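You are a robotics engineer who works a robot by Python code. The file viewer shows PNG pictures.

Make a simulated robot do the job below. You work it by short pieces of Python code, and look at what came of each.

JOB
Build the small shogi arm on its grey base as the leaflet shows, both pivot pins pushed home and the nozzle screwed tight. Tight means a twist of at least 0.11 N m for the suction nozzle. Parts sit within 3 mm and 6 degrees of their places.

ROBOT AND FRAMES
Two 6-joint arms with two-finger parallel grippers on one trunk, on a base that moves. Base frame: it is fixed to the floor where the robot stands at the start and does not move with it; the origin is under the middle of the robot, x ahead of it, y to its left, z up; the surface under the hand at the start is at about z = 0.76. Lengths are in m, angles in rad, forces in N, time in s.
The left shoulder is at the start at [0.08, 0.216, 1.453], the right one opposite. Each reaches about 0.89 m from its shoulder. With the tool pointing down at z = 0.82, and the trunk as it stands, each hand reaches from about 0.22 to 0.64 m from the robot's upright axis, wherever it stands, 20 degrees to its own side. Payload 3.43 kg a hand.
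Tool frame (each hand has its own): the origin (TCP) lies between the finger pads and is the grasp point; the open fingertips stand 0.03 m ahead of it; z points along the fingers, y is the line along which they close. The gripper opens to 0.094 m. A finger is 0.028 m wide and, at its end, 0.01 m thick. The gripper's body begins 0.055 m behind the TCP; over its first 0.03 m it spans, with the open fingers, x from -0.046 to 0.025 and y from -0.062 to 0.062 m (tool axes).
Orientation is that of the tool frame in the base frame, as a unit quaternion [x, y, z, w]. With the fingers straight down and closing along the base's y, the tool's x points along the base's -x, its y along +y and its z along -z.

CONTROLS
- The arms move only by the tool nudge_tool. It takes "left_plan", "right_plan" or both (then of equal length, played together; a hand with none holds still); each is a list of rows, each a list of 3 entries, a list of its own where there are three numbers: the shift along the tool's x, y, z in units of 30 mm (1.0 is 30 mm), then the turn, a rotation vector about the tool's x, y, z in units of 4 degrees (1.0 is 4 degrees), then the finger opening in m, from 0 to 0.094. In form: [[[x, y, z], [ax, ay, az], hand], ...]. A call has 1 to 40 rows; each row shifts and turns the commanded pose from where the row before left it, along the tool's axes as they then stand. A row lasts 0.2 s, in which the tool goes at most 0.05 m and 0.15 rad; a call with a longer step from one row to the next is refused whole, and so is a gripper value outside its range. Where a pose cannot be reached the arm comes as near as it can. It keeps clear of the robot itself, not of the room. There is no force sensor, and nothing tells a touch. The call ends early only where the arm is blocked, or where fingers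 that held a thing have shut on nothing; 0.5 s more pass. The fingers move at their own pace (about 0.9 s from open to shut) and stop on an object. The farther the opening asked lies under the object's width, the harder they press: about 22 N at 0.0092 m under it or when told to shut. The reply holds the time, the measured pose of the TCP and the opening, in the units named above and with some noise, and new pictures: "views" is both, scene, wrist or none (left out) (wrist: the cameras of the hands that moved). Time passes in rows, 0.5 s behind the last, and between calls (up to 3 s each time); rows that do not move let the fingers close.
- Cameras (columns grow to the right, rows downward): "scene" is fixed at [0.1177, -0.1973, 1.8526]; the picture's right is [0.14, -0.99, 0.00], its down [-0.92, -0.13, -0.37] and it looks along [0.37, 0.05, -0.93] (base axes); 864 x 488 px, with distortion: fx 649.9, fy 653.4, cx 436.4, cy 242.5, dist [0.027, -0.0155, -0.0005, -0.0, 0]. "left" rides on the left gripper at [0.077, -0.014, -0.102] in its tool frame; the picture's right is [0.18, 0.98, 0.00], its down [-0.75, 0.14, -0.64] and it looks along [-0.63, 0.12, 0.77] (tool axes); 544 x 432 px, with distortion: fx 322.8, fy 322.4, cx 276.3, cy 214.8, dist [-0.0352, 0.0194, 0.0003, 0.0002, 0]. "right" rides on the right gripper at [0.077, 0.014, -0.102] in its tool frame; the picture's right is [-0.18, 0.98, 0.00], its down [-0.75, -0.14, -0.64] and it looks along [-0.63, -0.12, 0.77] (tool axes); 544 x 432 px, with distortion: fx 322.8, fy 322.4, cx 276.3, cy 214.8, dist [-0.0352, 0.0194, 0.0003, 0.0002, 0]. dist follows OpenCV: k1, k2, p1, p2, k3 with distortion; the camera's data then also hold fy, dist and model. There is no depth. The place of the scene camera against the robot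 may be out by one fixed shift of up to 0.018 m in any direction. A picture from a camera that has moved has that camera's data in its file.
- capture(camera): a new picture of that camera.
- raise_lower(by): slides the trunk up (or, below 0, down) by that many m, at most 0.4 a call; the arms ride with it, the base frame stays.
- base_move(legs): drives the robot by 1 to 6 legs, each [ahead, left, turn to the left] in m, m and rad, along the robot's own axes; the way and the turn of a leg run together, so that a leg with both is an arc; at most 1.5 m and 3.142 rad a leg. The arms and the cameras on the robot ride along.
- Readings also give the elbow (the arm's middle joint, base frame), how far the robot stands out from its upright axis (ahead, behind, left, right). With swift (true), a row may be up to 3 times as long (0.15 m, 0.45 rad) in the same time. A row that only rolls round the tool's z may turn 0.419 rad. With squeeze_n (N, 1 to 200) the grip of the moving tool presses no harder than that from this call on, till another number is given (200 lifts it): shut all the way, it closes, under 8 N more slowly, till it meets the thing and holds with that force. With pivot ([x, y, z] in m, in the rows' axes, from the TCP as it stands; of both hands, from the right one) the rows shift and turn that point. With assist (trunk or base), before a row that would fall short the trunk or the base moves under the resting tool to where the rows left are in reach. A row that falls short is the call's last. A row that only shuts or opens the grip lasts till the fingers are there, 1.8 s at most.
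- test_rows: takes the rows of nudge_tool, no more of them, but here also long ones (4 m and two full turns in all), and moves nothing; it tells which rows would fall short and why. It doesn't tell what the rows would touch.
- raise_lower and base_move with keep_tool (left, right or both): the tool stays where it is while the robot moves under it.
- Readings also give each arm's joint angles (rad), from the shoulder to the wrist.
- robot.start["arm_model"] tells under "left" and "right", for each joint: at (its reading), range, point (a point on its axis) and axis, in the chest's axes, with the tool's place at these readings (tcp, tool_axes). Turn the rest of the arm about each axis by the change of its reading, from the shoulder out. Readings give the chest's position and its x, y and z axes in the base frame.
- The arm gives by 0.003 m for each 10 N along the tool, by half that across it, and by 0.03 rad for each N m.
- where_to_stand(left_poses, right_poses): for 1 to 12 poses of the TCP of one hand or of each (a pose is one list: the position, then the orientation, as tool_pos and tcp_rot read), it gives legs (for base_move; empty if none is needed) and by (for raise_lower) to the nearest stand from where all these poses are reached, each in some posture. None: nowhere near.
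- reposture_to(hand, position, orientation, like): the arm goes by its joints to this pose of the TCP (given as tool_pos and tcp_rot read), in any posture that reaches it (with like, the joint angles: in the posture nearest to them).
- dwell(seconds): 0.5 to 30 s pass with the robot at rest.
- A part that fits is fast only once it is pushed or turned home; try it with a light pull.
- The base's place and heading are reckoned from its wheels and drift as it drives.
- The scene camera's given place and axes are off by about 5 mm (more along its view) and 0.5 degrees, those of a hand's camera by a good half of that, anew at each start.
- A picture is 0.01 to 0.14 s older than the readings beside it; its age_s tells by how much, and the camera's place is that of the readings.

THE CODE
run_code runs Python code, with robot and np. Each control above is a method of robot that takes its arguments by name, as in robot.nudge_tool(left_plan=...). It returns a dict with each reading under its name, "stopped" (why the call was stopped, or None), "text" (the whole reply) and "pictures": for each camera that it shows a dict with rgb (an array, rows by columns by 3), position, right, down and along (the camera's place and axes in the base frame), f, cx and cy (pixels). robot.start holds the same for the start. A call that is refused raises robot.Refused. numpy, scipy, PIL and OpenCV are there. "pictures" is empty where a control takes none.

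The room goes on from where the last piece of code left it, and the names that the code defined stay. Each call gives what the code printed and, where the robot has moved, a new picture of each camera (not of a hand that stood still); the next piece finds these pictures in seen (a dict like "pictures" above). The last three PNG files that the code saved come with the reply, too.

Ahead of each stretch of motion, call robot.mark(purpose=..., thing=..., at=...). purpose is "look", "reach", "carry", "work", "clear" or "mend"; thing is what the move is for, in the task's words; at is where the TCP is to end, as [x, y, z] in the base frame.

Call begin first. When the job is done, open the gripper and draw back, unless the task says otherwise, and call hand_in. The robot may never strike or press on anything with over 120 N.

Request:
begin()

```text
The code runs in /workdir/runs/start0.
t: 0.0
left_tool_pos: [0.628, 0.1004, 1.0885]
left_tcp_rot: [0.001, 1.0, -0.001, 0.0]
left_width: 0.0941
left_joint angles: [-0.211, 0.675, 0.0, 1.333, 0.0, -2.009, 0.211]
left_elbow: [0.3297, 0.1605, 1.1896]
right_tool_pos: [0.3929, -0.6238, 0.988]
right_tcp_rot: [0.001, 1.0, -0.001, 0.0]
right_width: 0.0939
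right_joint angles: [0.92, 0.471, 0.0, 1.363, 0.0, -1.834, -0.92]
right_elbow: [0.2003, -0.3715, 1.1466]
trunk travel left (down, up): [-0.784, 0.056]
robot x, y, heading: [-0.0045, -0.0025, -0.001]
stands out: [0.674, 0.332, 0.304, 0.686]
chest position: [0.0006, 0.0006, 1.4522]
chest axes: [[1.0, 0.0, -0.0003], [0.0, 1.0, 0.0001], [0.0003, -0.0001, 1.0]]
at 0 s; pictures: scene, right, left
```

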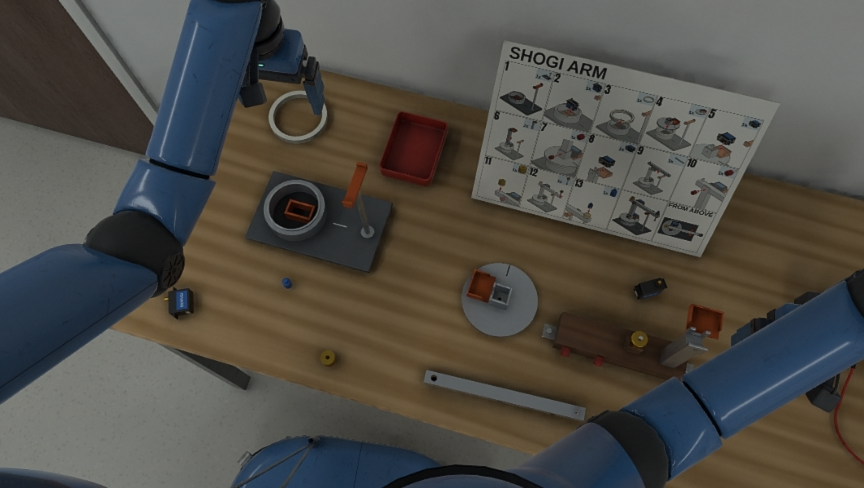

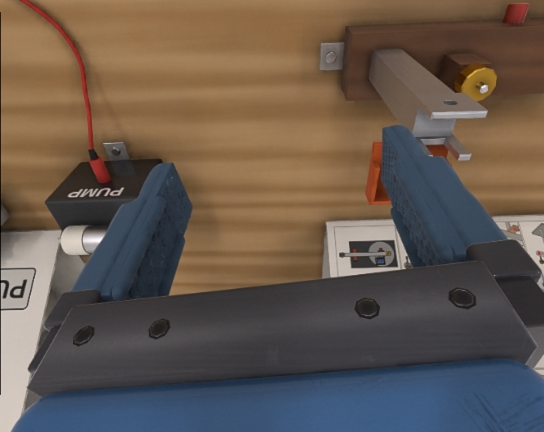

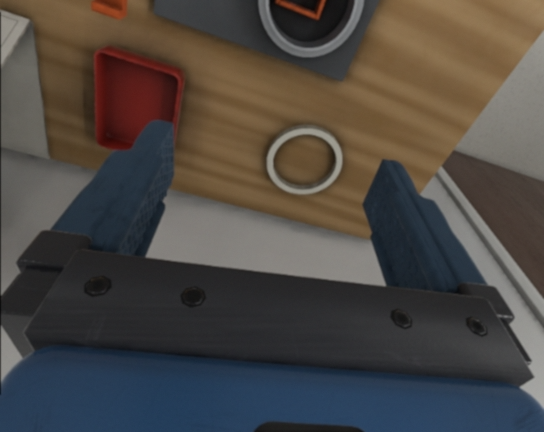

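```python
from PIL import Image
import cv2, os
print(os.getcwd(), os.listdir('.'))
st=robot.start
print(st.keys())
print(st['arm_model'])
for k,p in st['pictures'].items():
    print(k,{a:(b if a!='rgb' else b.shape) for a,b in p.items()})
im=st['pictures']['scene']['rgb']
def crop(im,x0,y0,x1,y1,s,name):
    c=cv2.resize(im[y0:y1,x0:x1],None,fx=s,fy=s,interpolation=cv2.INTER_CUBIC)
    Image.fromarray(c).save(name)
crop(im,460,30,790,265,4,'a.png')
```

```text
/workdir/runs/start0 ['now.json', '.link', '.new', '.mark', '.shown', 'printed.txt', 'pics']
dict_keys(['stopped', 'text', 't', 'left_tool_pos', 'left_tcp_rot', 'left_width', 'left_joint angles', 'left_elbow', 'right_tool_pos', 'right_tcp_rot', 'right_width', 'right_joint angles', 'right_elbow', 'trunk travel left (down, up)', 'robot x, y, heading', 'stands out', 'chest position', 'chest axes', 'pictures', 'arm_model'])
{'left': {'at': [-0.21066, 0.67509, 0.0, 1.33308, 0.0, -2.00818, 0.21049], 'range': [[-1.8675, 1.8675], [-1.15192, 2.16421], [0.0, 0.0], [0.03491, 2.56563], [-2.86234, 2.86234], [-2.00713, 2.00713], [-3.00197, 3.00197]], 'point': [[0.0796, 0.2158, 0.1021], [0.0796, 0.2158, 0.0002], [0.1461, 0.2016, -0.0847], [0.3295, 0.1624, -0.2595], [0.4348, 0.1399, -0.25], [0.6261, 0.099, -0.1585], [0.6261, 0.099, -0.2285]], 'axis': [[-0.0003, 0.0001, 1.0], [-0.209, -0.9779, 0.0001], [0.0, 0.0, 0.0], [-0.209, -0.9779, 0.0001], [-0.8858, 0.1893, -0.4238], [-0.209, -0.9779, 0.0], [-0.0002, 0.0001, 1.0]], 'slides': [False, False, False, False, False, False, False], 'tcp': [0.6261, 0.099, -0.3635], 'tool_axes': [[-1.0, 0.0001, -0.0002], [0.0001, 1.0, -0.0001], [0.0002, -0.0001, -1.0]]}, 'right': {'at': [0.91961, 0.47159, 0.0, 1.36223, 0.0, -1.83382, -0.91961], 'range': [[-1.8675, 1.8675], [-1.15192, 2.16421], [0.0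, 0.0], [0.03491, 2.56563], [-2.86234, 2.86234], [-2.00713, 2.00713], [-3.00197, 3.00197]], 'point': [[0.0796, -0.2154, 0.1021], [0.0796, -0.2155, 0.0003], [0.1096, -0.2548, -0.0966], [0.1995, -0.3727, -0.3058], [0.2648, -0.4584, -0.315], [0.3912, -0.6242, -0.2588], [0.3912, -0.6242, -0.3288]], 'axis': [[0.0003, -0.0001, -1.0], [-0.7953, -0.6062, -0.0001], [0.0, 0.0, 0.0], [-0.7953, -0.6062, -0.0001], [0.5852, -0.7679, 0.2603], [-0.7954, -0.6061, 0.0], [0.0002, -0.0002, -1.0]], 'slides': [False, False, False, False, False, False, False], 'tcp': [0.3912, -0.6242, -0.4638], 'tool_axes': [[-1.0, 0.0, -0.0002], [0.0, 1.0, -0.0002], [0.0002, -0.0002, -1.0]]}}
scene {'position': array([ 0.1177, -0.1973,  1.8526]), 'right': array([ 0.1428, -0.9897,  0.    ]), 'down': array([-0.9182, -0.1325, -0.3734]), 'along': array([ 0.3696,  0.0533, -0.9277]), 'f': 649.9, 'cx': 436.4, 'cy': 242.5, 'fy': 653.4, 'dist': array([ 0.027 , -0.0155, -0.0005, -0.    ,  0.    ]), 'model': 'radial', 'age_s': 0.1, 'rgb': (488, 864, 3)}
right {'position': array([ 0.3123, -0.6103,  1.0895]), 'right': array([1.823e-01, 9.832e-01, 3.000e-04]), 'down': array([ 0.754 , -0.14  ,  0.6419]), 'along': array([ 0.6311, -0.1169, -0.7668]), 'f': 322.8, 'cx': 276.3, 'cy': 214.8, 'fy': 322.4, 'dist': array([-0.0352,  0.0194,  0.0003,  0.0002,  0.    ]), 'model': 'radial', 'age_s': 0.028, 'rgb': (432, 544, 3)}
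left {'position': array([0.5487, 0.0842, 1.1893]), 'right': array([-0.1837,  0.983 , -0.0011]), 'down': array([0.7539, 0.1416, 0.6416]), 'along': array([ 0.6308,  0.1171, -0.7671]), 'f': 322.8, 'cx': 276.3, 'cy': 214.8, 'fy': 322.4, 'dist': array([-0.0352,  0.0194,  0.0003,  0.0002,  0.    ]), 'model': 'radial', 'age_s': 0.041, 'rgb': (432, 544, 3)}
at 0 s; pictures: a.png
```

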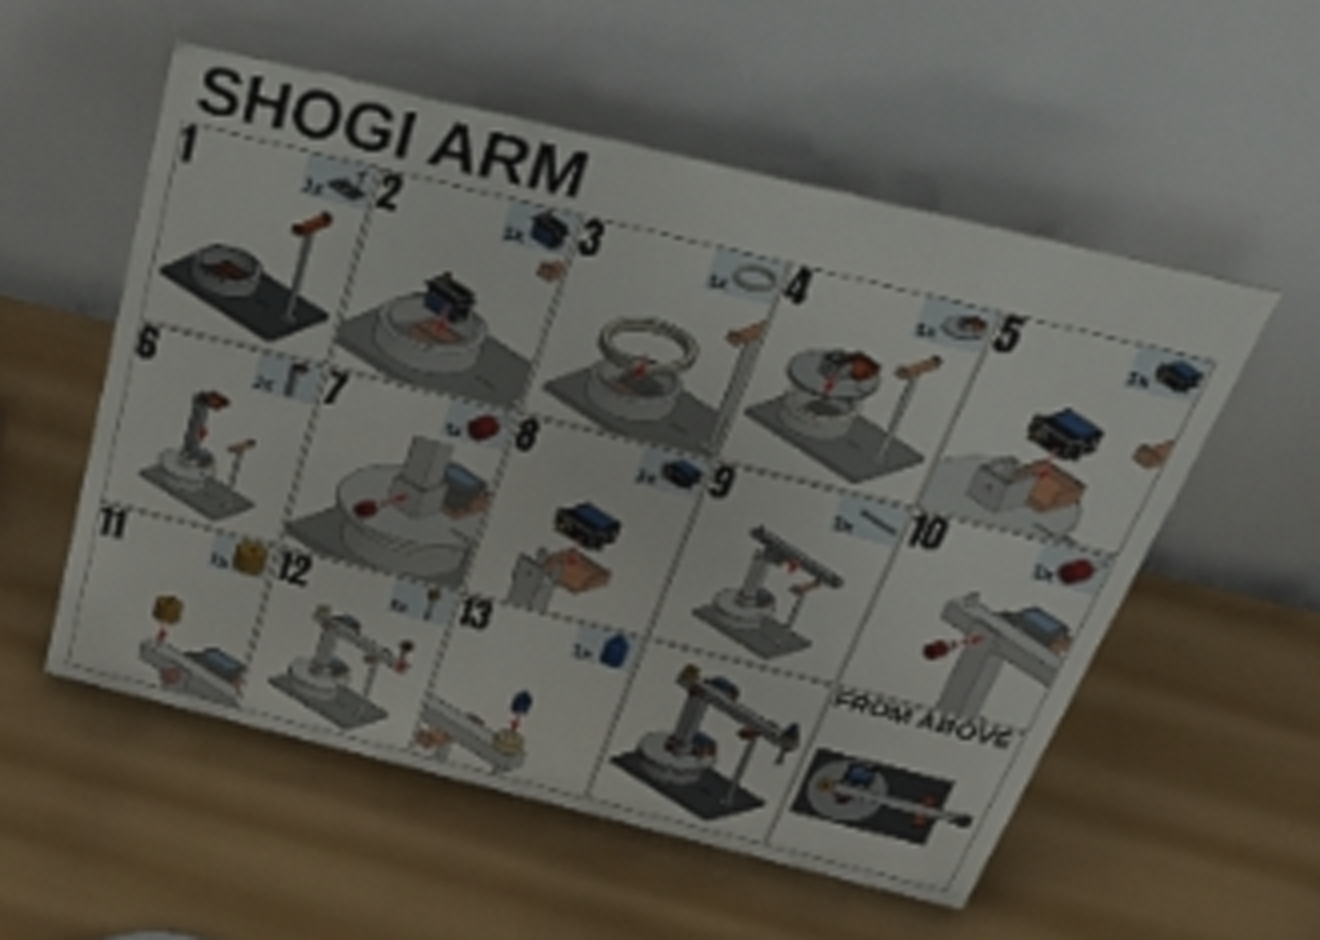

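```python
import time
def avg(cam,n=8):
    ims=[];p=None
    for i in range(n):
        r=robot.capture(camera=cam); p=r['pictures'][cam]; ims.append(p['rgb'].astype(np.float32))
    p=dict(p); p['f32']=np.mean(ims,0); p['rgb']=np.clip(p['f32']+.5,0,255).astype(np.uint8)
    return p
t=time.time()
S0=avg('scene',12); print(time.time()-t)
def crop(im,x0,y0,x1,y1,s,name,gain=1.0,gam=1.0):
    if isinstance(im,dict): im=im.get('f32',im['rgb'])
    c=cv2.resize(im[y0:y1,x0:x1].astype(np.float32),None,fx=s,fy=s,interpolation=cv2.INTER_CUBIC)
    c=255*np.clip(c*gain/255,0,1)**gam
    Image.fromarray(c.astype(np.uint8)).save(name)
crop(S0,150,80,470,380,4,'a.png',1.5,.8)
crop(S0,410,240,760,440,4,'b.png',1.5,.8)
r=robot.capture(camera='scene'); print(r['text'])
```

```text
5.308303594589233
taken
at 0 s; pictures: a.png, b.png
```

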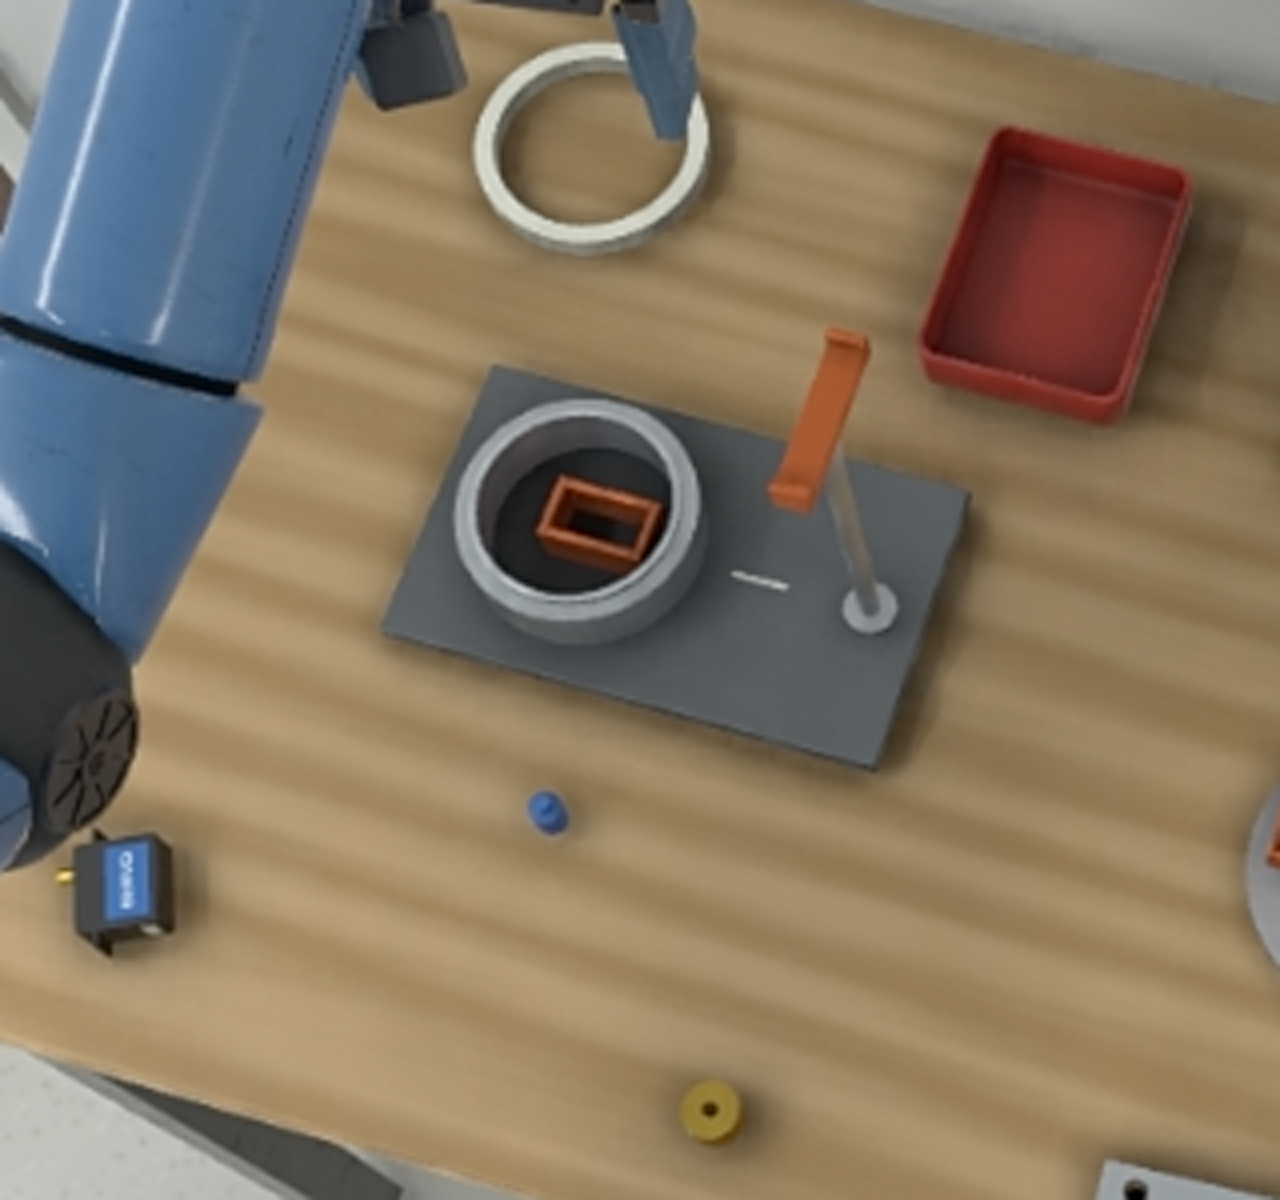

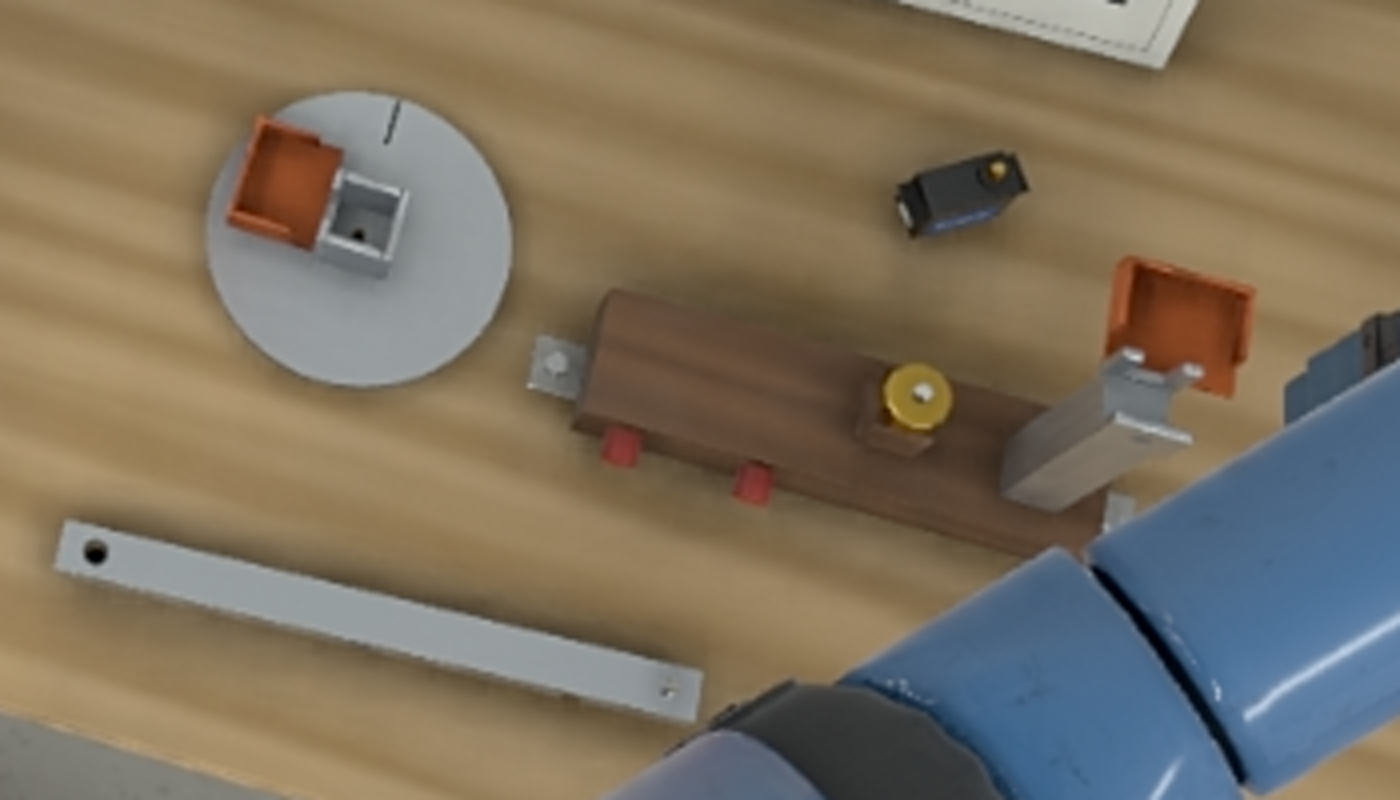

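```python
src=np.float32([[504,40.5],[780.5,102.5],[700.5,257],[471.5,197.5]])
W,H=1800,1300
M=cv2.getPerspectiveTransform(src,np.float32([[0,0],[W,0],[W,H],[0,H]]))
w=cv2.warpPerspective(S0['f32'],M,(W,H),flags=cv2.INTER_LANCZOS4)
w=w+1.0*(w-cv2.GaussianBlur(w,(0,0),7))
Image.fromarray(np.clip(w*2.1,0,255).astype(np.uint8)).save('a.png')
R0=avg('right',6); L0=avg('left',6)
crop(R0,0,0,544,432,2.5,'b.png')
crop(L0,0,0,544,432,2.5,'c.png',1.3)
```

```text
at 0 s; pictures: a.png, b.png, c.png
```

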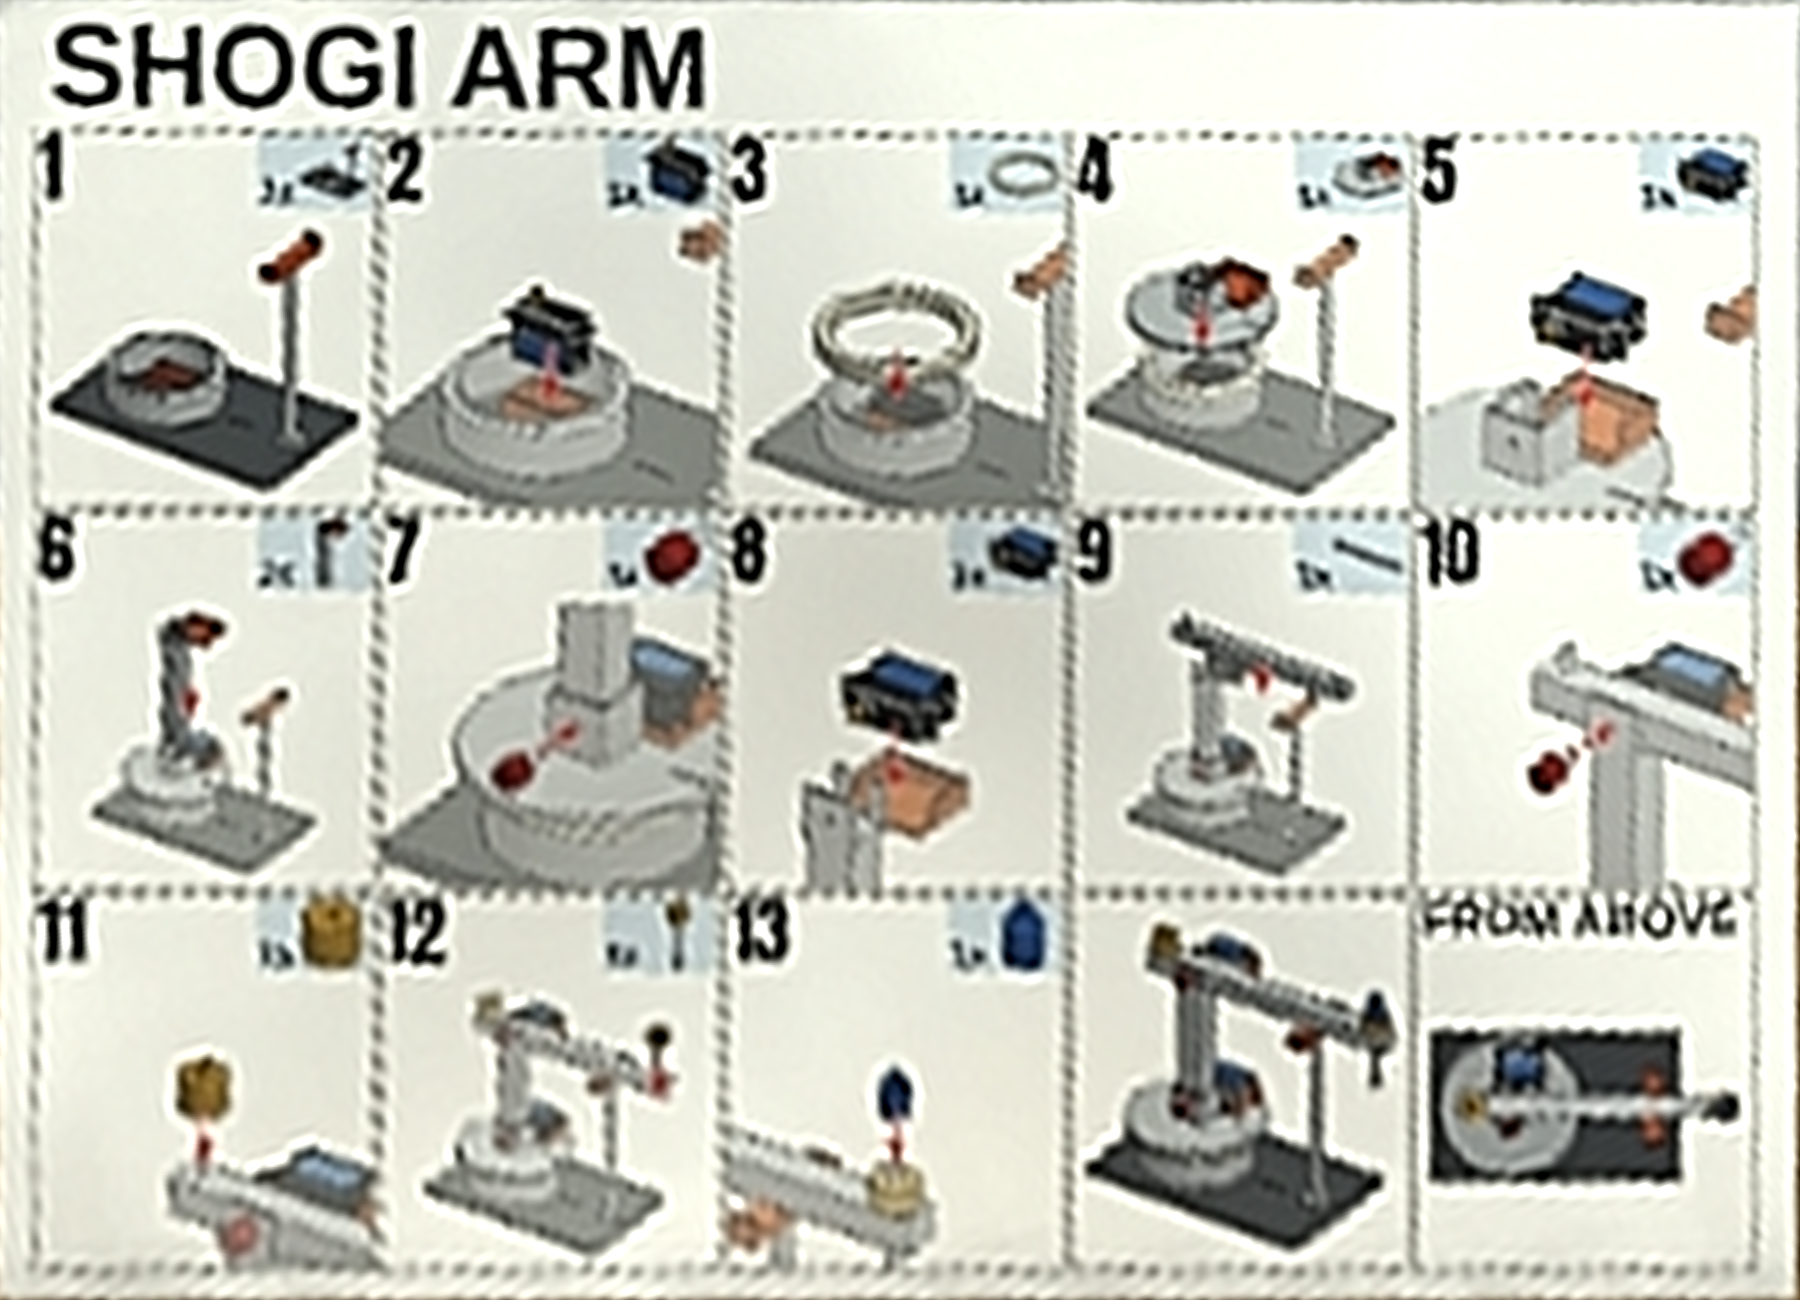

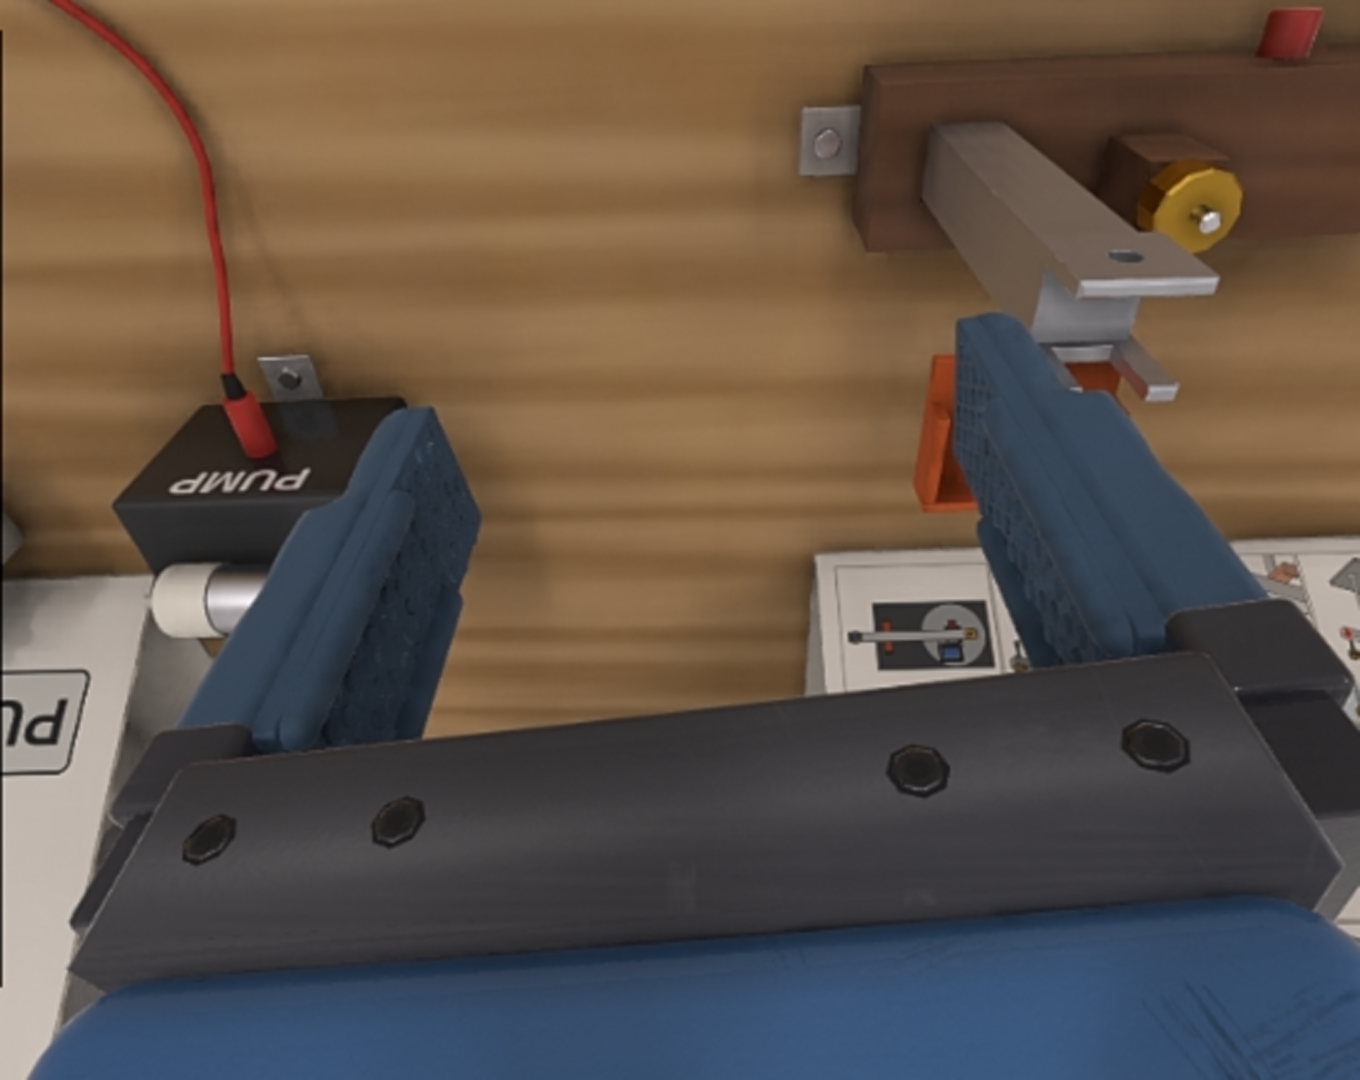

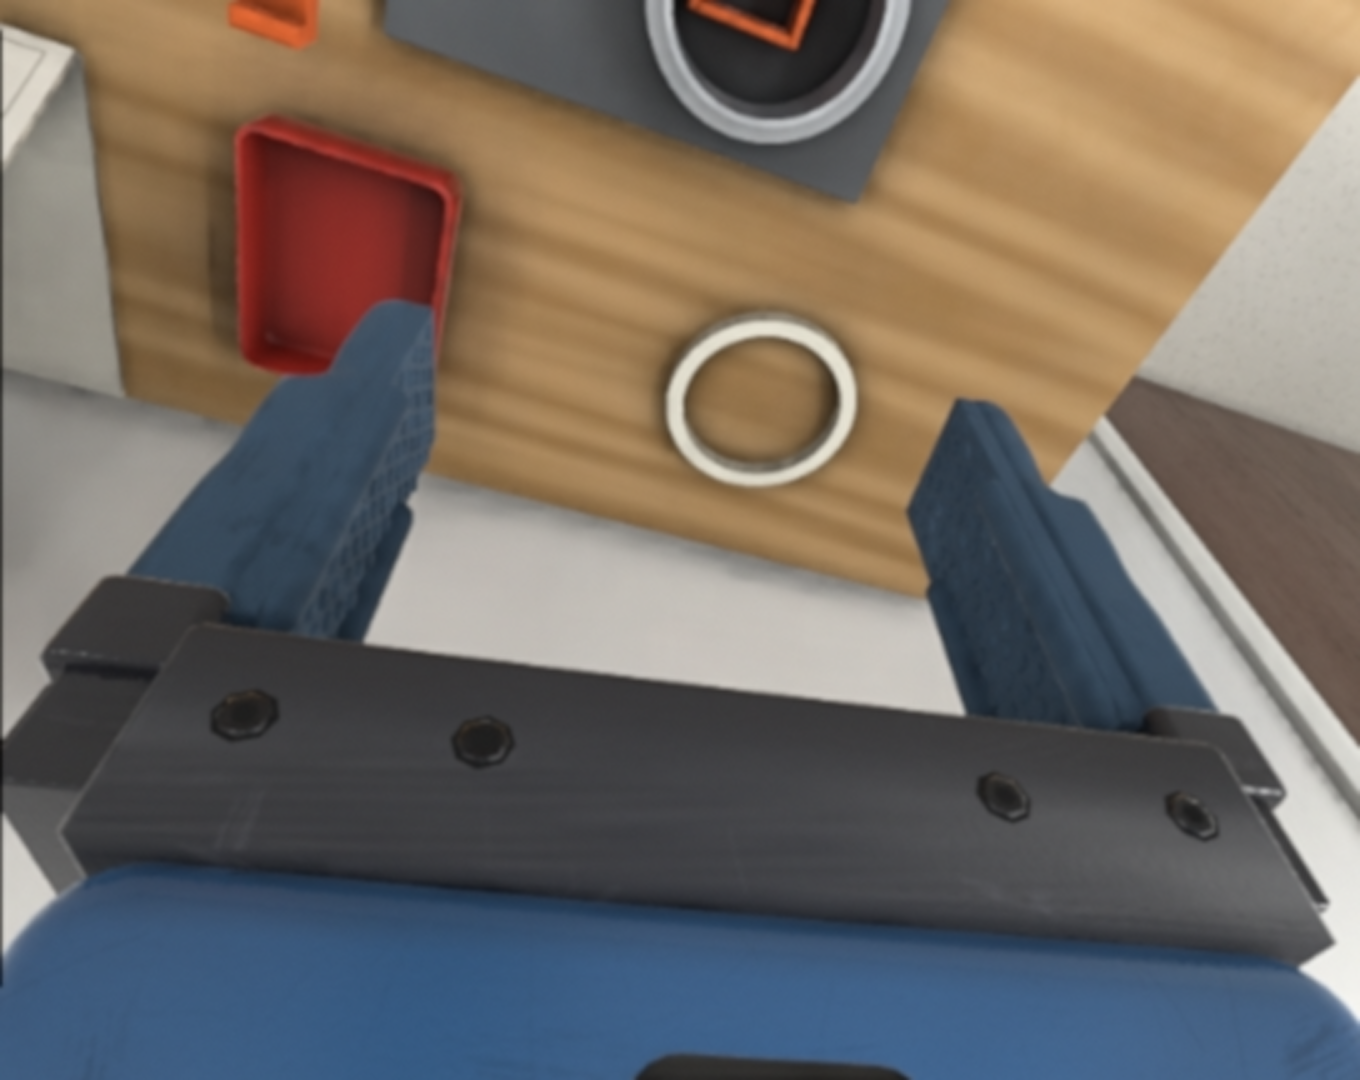

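```python
lib=r'''
import numpy as np, cv2, time, pickle
from PIL import Image
from scipy.spatial.transform import Rotation as Ro
from scipy.optimize import least_squares
np.set_printoptions(precision=4,suppress=True,linewidth=160)
A=np.array
def KD(p): return A([[p['f'],0,p['cx']],[0,p['fy'],p['cy']],[0,0,1.]]),A(p['dist'],float)
def Rc(p):
    R=np.stack([p['right'],p['down'],p['along']],1); u,s,vt=np.linalg.svd(R); return u@vt
def ray(p,uv):
    K,D=KD(p); uv=A(uv,float).reshape(-1,1,2)
    n=cv2.undistortPoints(uv,K,D).reshape(-1,2)
    d=np.c_[n,np.ones(len(n))]@Rc(p).T
    return d/np.linalg.norm(d,axis=1)[:,None]
def onz(p,uv,z):
    d=ray(p,uv); o=A(p['position']); t=(z-o[2])/d[:,2]
    return (o+d*t[:,None]).squeeze()
def onplane(p,uv,p0,n):
    d=ray(p,uv); o=A(p['position']); t=((A(p0)-o)@A(n))/(d@A(n))
    return (o+d*t[:,None]).squeeze()
def proj(p,X):
    X=A(X,float).reshape(-1,3); c=(X-A(p['position']))@Rc(p)
    x=c[:,0]/c[:,2]; y=c[:,1]/c[:,2]; k1,k2,p1,p2,k3=p['dist']; r2=x*x+y*y
    f=1+k1*r2+k2*r2*r2
    xd=x*f+2*p1*x*y+p2*(r2+2*x*x); yd=y*f+p1*(r2+2*y*y)+2*p2*x*y
    return np.c_[p['f']*xd+p['cx'],p['fy']*yd+p['cy']].squeeze()
def tri(obs):
    M=np.zeros((3,3));b=np.zeros(3)
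    for p,uv in obs:
        d=ray(p,uv)[0];P=np.eye(3)-np.outer(d,d);M+=P;b+=P@A(p['position'])
    X=np.linalg.solve(M,b)
    return X,[np.round(proj(p,X)-A(uv),1) for p,uv in obs]
def getim(im):
    if isinstance(im,dict): im=im.get('f32',im['rgb'])
    return im.astype(np.float32)
def view(p,x0,y0,x1,y1,s,name=None,gain=1.0,gam=1.0,pts=None,lines=None,tick=10):
    im=getim(p); x0,y0,x1,y1=[int(round(v)) for v in (x0,y0,x1,y1)]
    M=A([[s,0,(-x0+.5)*s-.5],[0,s,(-y0+.5)*s-.5]],float)
    c=cv2.warpAffine(im,M,(int((x1-x0)*s),int((y1-y0)*s)),flags=cv2.INTER_CUBIC)
    c=(255*np.clip(c*gain/255,0,1)**gam).astype(np.uint8).copy()
    T=lambda uv:(A(uv,float).reshape(-1,2)-[x0-.5,y0-.5])*s-.5
    if tick:
        for x in range(-(-x0//tick)*tick,x1,tick):
            u=int(round(T([x,0])[0,0])); cv2.line(c,(u,0),(u,8),(255,255,0),1); cv2.putText(c,str(x),(u-13,20),0,.42,(255,255,0),1,cv2.LINE_AA)
            for y in range(-(-y0//tick)*tick,y1,tick):
                v=int(round(T([0,y])[0,1])); cv2.circle(c,(u,v),1,(0,255,255),-1)
        for y in range(-(-y0//tick)*tick,y1,tick):
            v=int(round(T([0,y])[0,1])); cv2.line(c,(0,v),(8,v),(255,255,0),1); cv2.putText(c,str(y),(10,v+4),0,.42,(255,255,0),1,cv2.LINE_AA)
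    cols=[(0,255,0),(255,0,255),(0,200,255),(255,255,255)]
    if lines is not None:
        for L in lines:
            col=cols[0]
            if isinstance(L,tuple): col=cols[L[1]]; L=L[0]
            L=A(L,float); uv=proj(p,L) if L.shape[-1]==3 else L
            cv2.polylines(c,[np.round(np.clip(T(uv),-1e5,1e5)*16).astype(np.int32)],False,col,1,cv2.LINE_AA,4)
    if pts is not None:
        pts=A(pts,float); uv=proj(p,pts) if pts.shape[-1]==3 else pts
        for q in T(uv): cv2.circle(c,tuple(int(v) for v in np.round(np.clip(q,-1e5,1e5)*16)),32,(255,0,255),-1,cv2.LINE_AA,4)
    if name: Image.fromarray(c).save(name)
    return c
def Rz(a): return Ro.from_rotvec([0,0,a]).as_matrix()
def Ry(a): return Ro.from_rotvec([0,a,0]).as_matrix()
def Rx(a): return Ro.from_rotvec([a,0,0]).as_matrix()
def ortho(p,c,ex,ey,w,h,res,name=None,gain=1,gam=1,tick=.01):
    """plane through c; picture right=ex, picture up=ey; labels in mm from c"""
    nx,ny=int(w/res),int(h/res)
    a=(np.arange(nx)-nx/2)*res; b=-(np.arange(ny)-ny/2)*res
    X=A(c)+a[None,:,None]*A(ex)+b[:,None,None]*A(ey)
    uv=proj(p,X.reshape(-1,3)).reshape(ny,nx,2).astype(np.float32)
    o=cv2.remap(getim(p),uv[...,0],uv[...,1],cv2.INTER_CUBIC)
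    o=(255*np.clip(o*gain/255,0,1)**gam).astype(np.uint8).copy()
    if tick:
        for i in range(-int(w/2/tick),int(w/2/tick)+1):
            u=int(round(nx/2+i*tick/res)); cv2.putText(o,'%g'%round(i*tick*1000,1),(u-10,12),0,.4,(255,255,0),1,cv2.LINE_AA)
            for j in range(-int(h/2/tick),int(h/2/tick)+1):
                v=int(round(ny/2-j*tick/res)); cv2.circle(o,(u,v),3 if i==0==j else 1,(0,255,255),-1)
                if i==0: cv2.putText(o,'%g'%round(j*tick*1000,1),(2,v+4),0,.4,(255,255,0),1,cv2.LINE_AA)
    if name: Image.fromarray(o).save(name)
    return o
def save(ims,name,ax=1):
    m=max(i.shape[1-ax] for i in ims)
    ims=[np.pad(i,[(0,m-i.shape[0]),(0,4),(0,0)] if ax==1 else [(0,4),(0,m-i.shape[1]),(0,0)]) for i in ims]
    Image.fromarray(np.concatenate(ims,ax)).save(name)
'''
open('lib1.py','w').write(lib); exec(lib)
def s4(x,y,x0,y0,s=4): return [x0+(x+.5)/s-.5,y0+(y+.5)/s-.5]
pl=[s4(493,366,150,80),s4(970,492,150,80),s4(876,767,150,80),s4(383,628,150,80)]
P=onz(S0,pl,.766);print(P)
for i in range(4):
    d=P[(i+1)%4]-P[i];print(np.linalg.norm(d),np.degrees(np.arctan2(d[1],d[0])))
print(tri([(S0,pl[0]),(L0,s4(857,200,0,0,2.5))]))
print(tri([(S0,pl[1]),(L0,s4(385,37,0,0,2.5))]))
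print('ring',tri([(S0,s4(591,143,150,80)),(L0,s4(761,403,0,0,2.5))]))
print('rodtop',tri([(S0,s4(924,391,410,240)),(R0,s4(1209,221,0,0,2.5))]))
print('col',tri([(S0,s4(1192,440,410,240)),(R0,s4(1079,290,0,0,2.5))]))
print('col',tri([(S0,s4(1132,355,410,240)),(R0,s4(1161,392,0,0,2.5))]))
E=onz(S0,[[112,328],[548,449],[325,70],[860,202]],.76);print(E)
for d in (E[1]-E[0],E[3]-E[2]):print(np.degrees(np.arctan2(d[1],d[0])))
ortho(S0,[.5,-.2,.76],[0,-1,0],[1,0,0],1.5,.9,.001,'a.png',1.5,.8,.1)
```

```text
[[ 0.6491  0.1902  0.766 ]
 [ 0.6171 -0.0426  0.766 ]
 [ 0.4792 -0.0239  0.766 ]
 [ 0.5125  0.208   0.766 ]]
0.2349823203785069 -97.83303610450132
0.13912892850222267 172.2750703828434
0.2343055238353772 81.81714754390784
0.1377013833095855 -7.44038244612762
(array([0.6713, 0.2035, 0.7223]), [array([ 1.2, -0.2]), array([ 1.7, -0.4])])
(array([ 0.6282, -0.0433,  0.7532]), [array([ 1.8, -2.4]), array([ 2.6, -4.1])])
ring (array([0.7825, 0.1722, 0.7619]), [array([ 0.9, -2.2]), array([ 1.4, -2.8])])
rodtop (array([ 0.4087, -0.4787,  0.8567]), [array([ 1. , -3.4]), array([ 1.7, -8.3])])
col (array([ 0.3799, -0.5486,  0.943 ]), [array([ 1.5, -3.7]), array([  2.8, -12.4])])
col (array([ 0.4071, -0.5285,  0.942 ]), [array([ 1.6, -2.9]), array([ 3.1, -9.3])])
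[[ 0.3182  0.3927  0.76  ]
 [ 0.2271 -0.3624  0.76  ]
 [ 0.8908  0.1417  0.76  ]
 [ 0.7433 -0.8954  0.76  ]]
-96.88184145106815
-98.09196600964728
at 0 s; pictures: a.png
```

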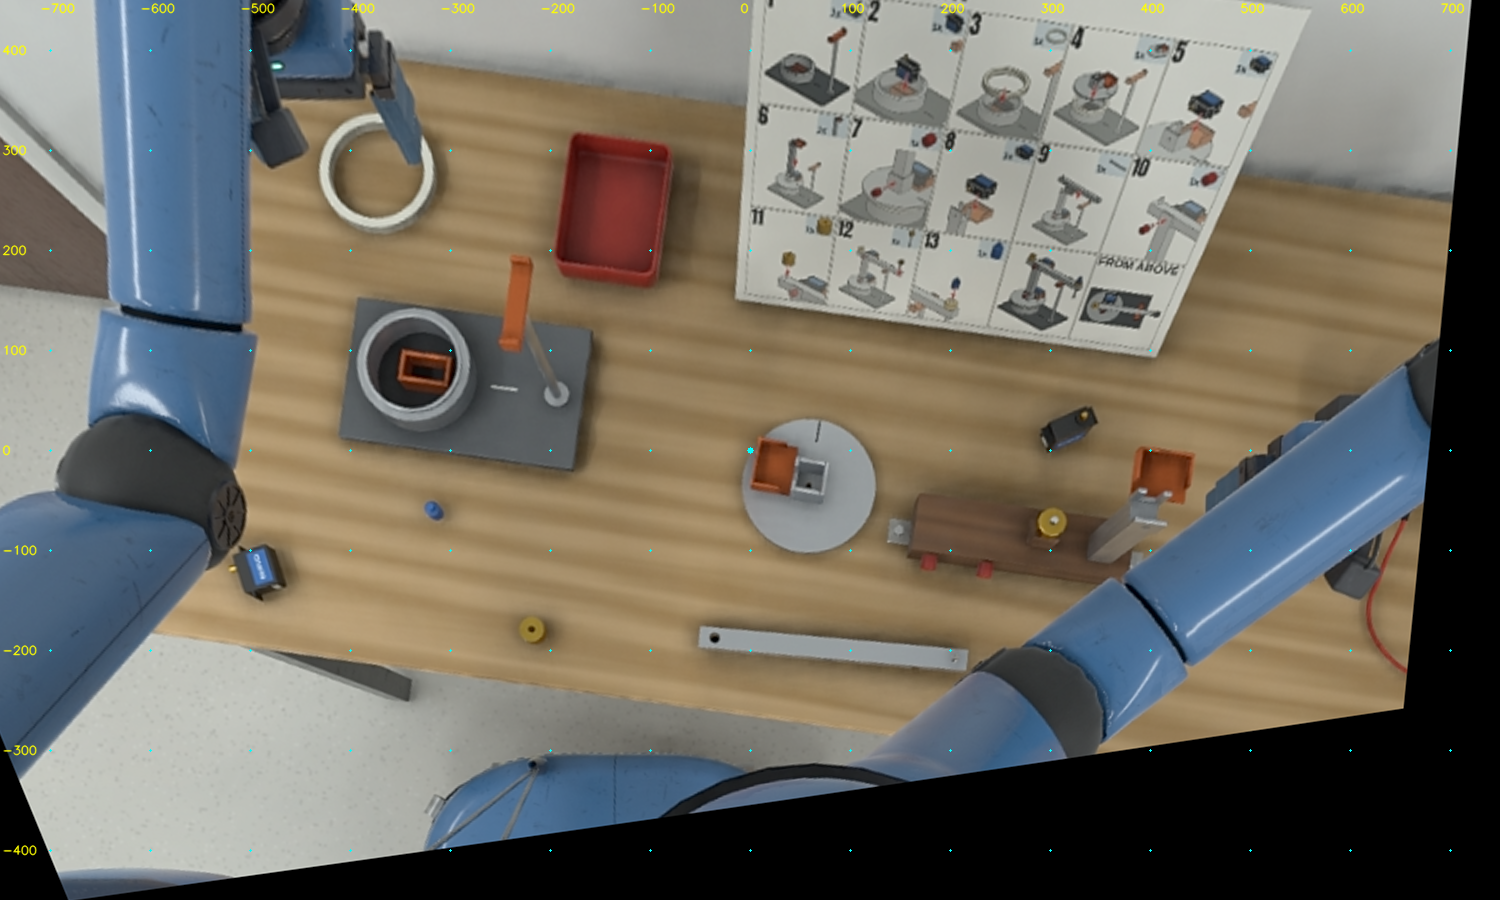

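```python
def TR(r,h): return A(r[h+'_tool_pos']),Ro.from_quat(r[h+'_tcp_rot']).as_matrix()
def box(lo,hi):
    x0,y0,z0=lo;x1,y1,z1=hi
    a=A([[x0,y0,z0],[x1,y0,z0],[x1,y1,z0],[x0,y1,z0],[x0,y0,z0]]);b=a.copy();b[:,2]=z1
    return [a,b]+[A([a[i],b[i]]) for i in range(4)]
def xf(L,t,R): return [A(l)@R.T+t for l in L]
def grip(w,h='left'):
    s=-1 if h=='left' else 1
    return box([-.046,-.062,-.085],[.025,.062,-.055])+box([-.014,w/2,-.055],[.014,w/2+.01,.03])+box([-.014,-w/2-.01,-.055],[.014,-w/2,.03])+box([.075,s*.014-.002,-.104],[.079,s*.014+.002,-.1])
a=view(S0,220,0,350,130,7,None,2,.8,lines=xf(grip(.094),*TR(st,'left')),tick=20)
b=view(S0,720,280,864,420,7,None,2,.8,lines=xf(grip(.094,'right'),*TR(st,'right')),tick=20)
save([a,b],'a.png')
for i in range(5):
    r=robot.capture(camera='right');p=r['pictures']['right'];print(p['position'],p['right'],p['along'])
print(r.keys())
print(st['right_tool_pos'],st['right_tcp_rot'],st['right_joint angles'])
view(S0,620,260,740,380,9,'b.png',2,.8)
```

```text
[ 0.3123 -0.6103  1.0895] [0.1823 0.9832 0.0003] [ 0.6311 -0.1169 -0.7668]
[ 0.3123 -0.6103  1.0895] [0.1823 0.9832 0.0003] [ 0.6311 -0.1169 -0.7668]
[ 0.3123 -0.6103  1.0895] [0.1823 0.9832 0.0003] [ 0.6311 -0.1169 -0.7668]
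[ 0.3123 -0.6103  1.0895] [0.1823 0.9832 0.0003] [ 0.6311 -0.1169 -0.7668]
[ 0.3123 -0.6103  1.0895] [0.1823 0.9832 0.0003] [ 0.6311 -0.1169 -0.7668]
dict_keys(['stopped', 'text', 'taken', 'pictures'])
[0.3929, -0.6238, 0.988] [0.001, 1.0, -0.001, 0.0] [0.92, 0.471, 0.0, 1.363, 0.0, -1.834, -0.92]
at 0 s; pictures: a.png, b.png
```

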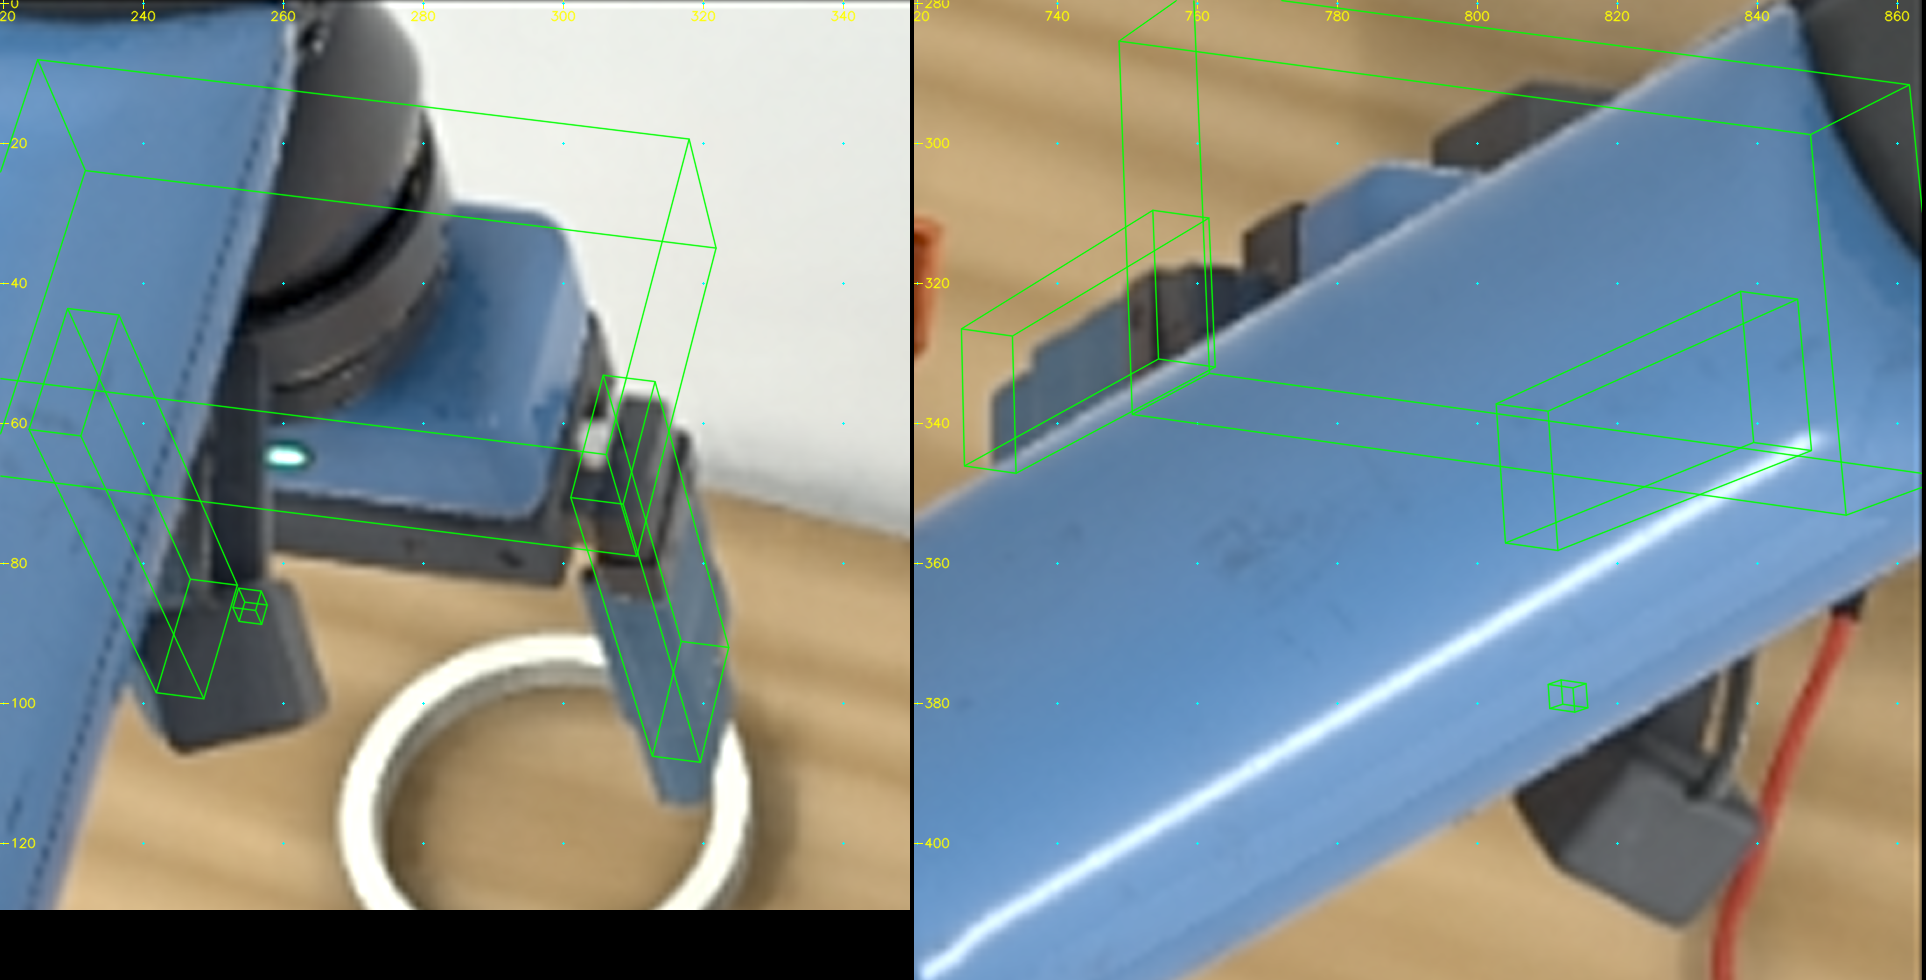

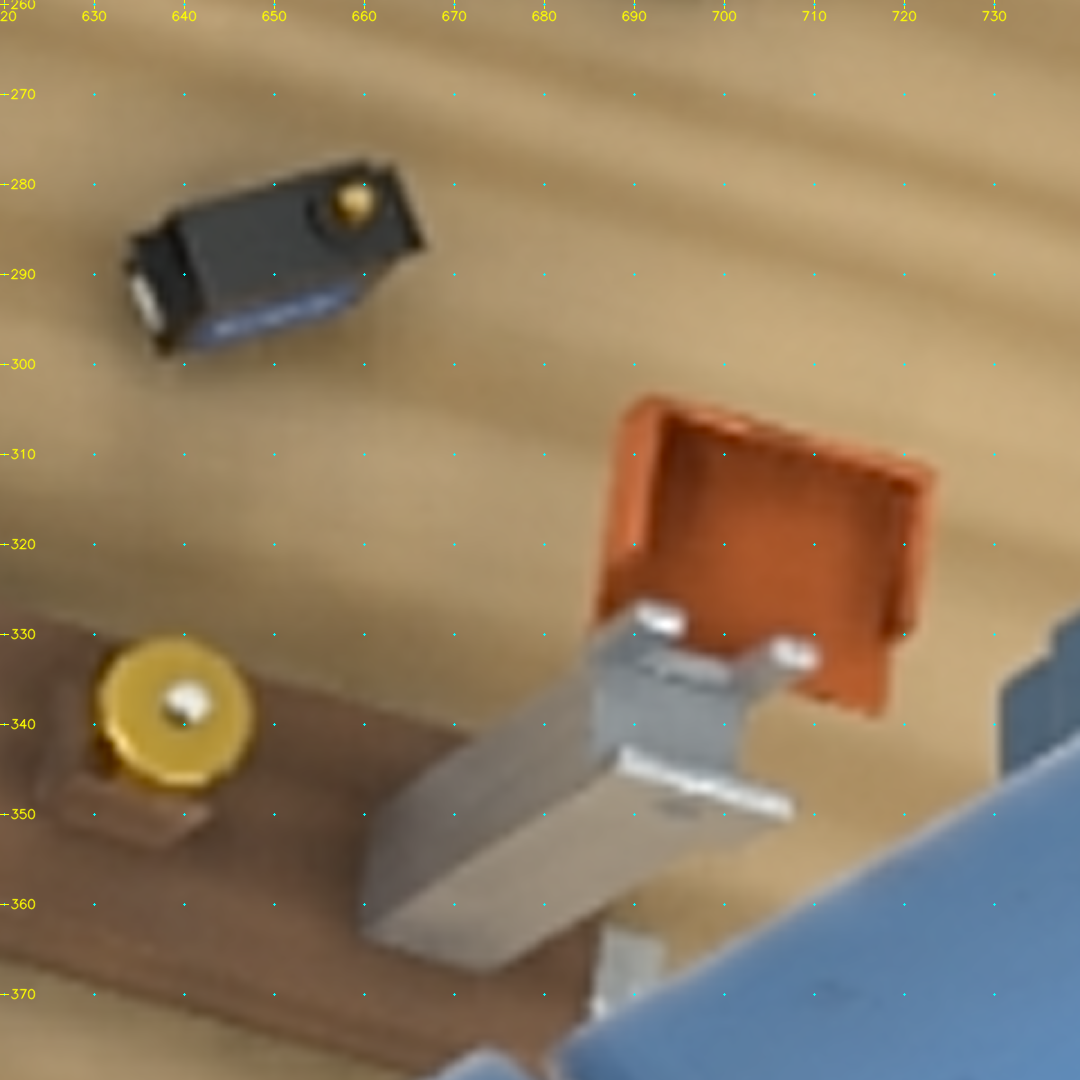

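```python
def camtool(h):
    s=-1 if h=='left' else 1
    p=dict(st['pictures'][h]);p['position']=A([.077,s*.014,-.102]);p['right']=A([-s*.1823,.9832,0]);p['down']=A([-.754,-s*.14,-.6418]);p['along']=A([-.631,-s*.117,-.7669])
    return p
for h,I,n in (('left',L0,'a.png'),('right',R0,'b.png')):
    p=camtool(h);p['f32']=I['f32']
    view(p,20,100,520,320,4,n,1.6,.8,lines=grip(.094,h)[6:18],tick=20)
```

```text
at 0 s; pictures: a.png, b.png
```

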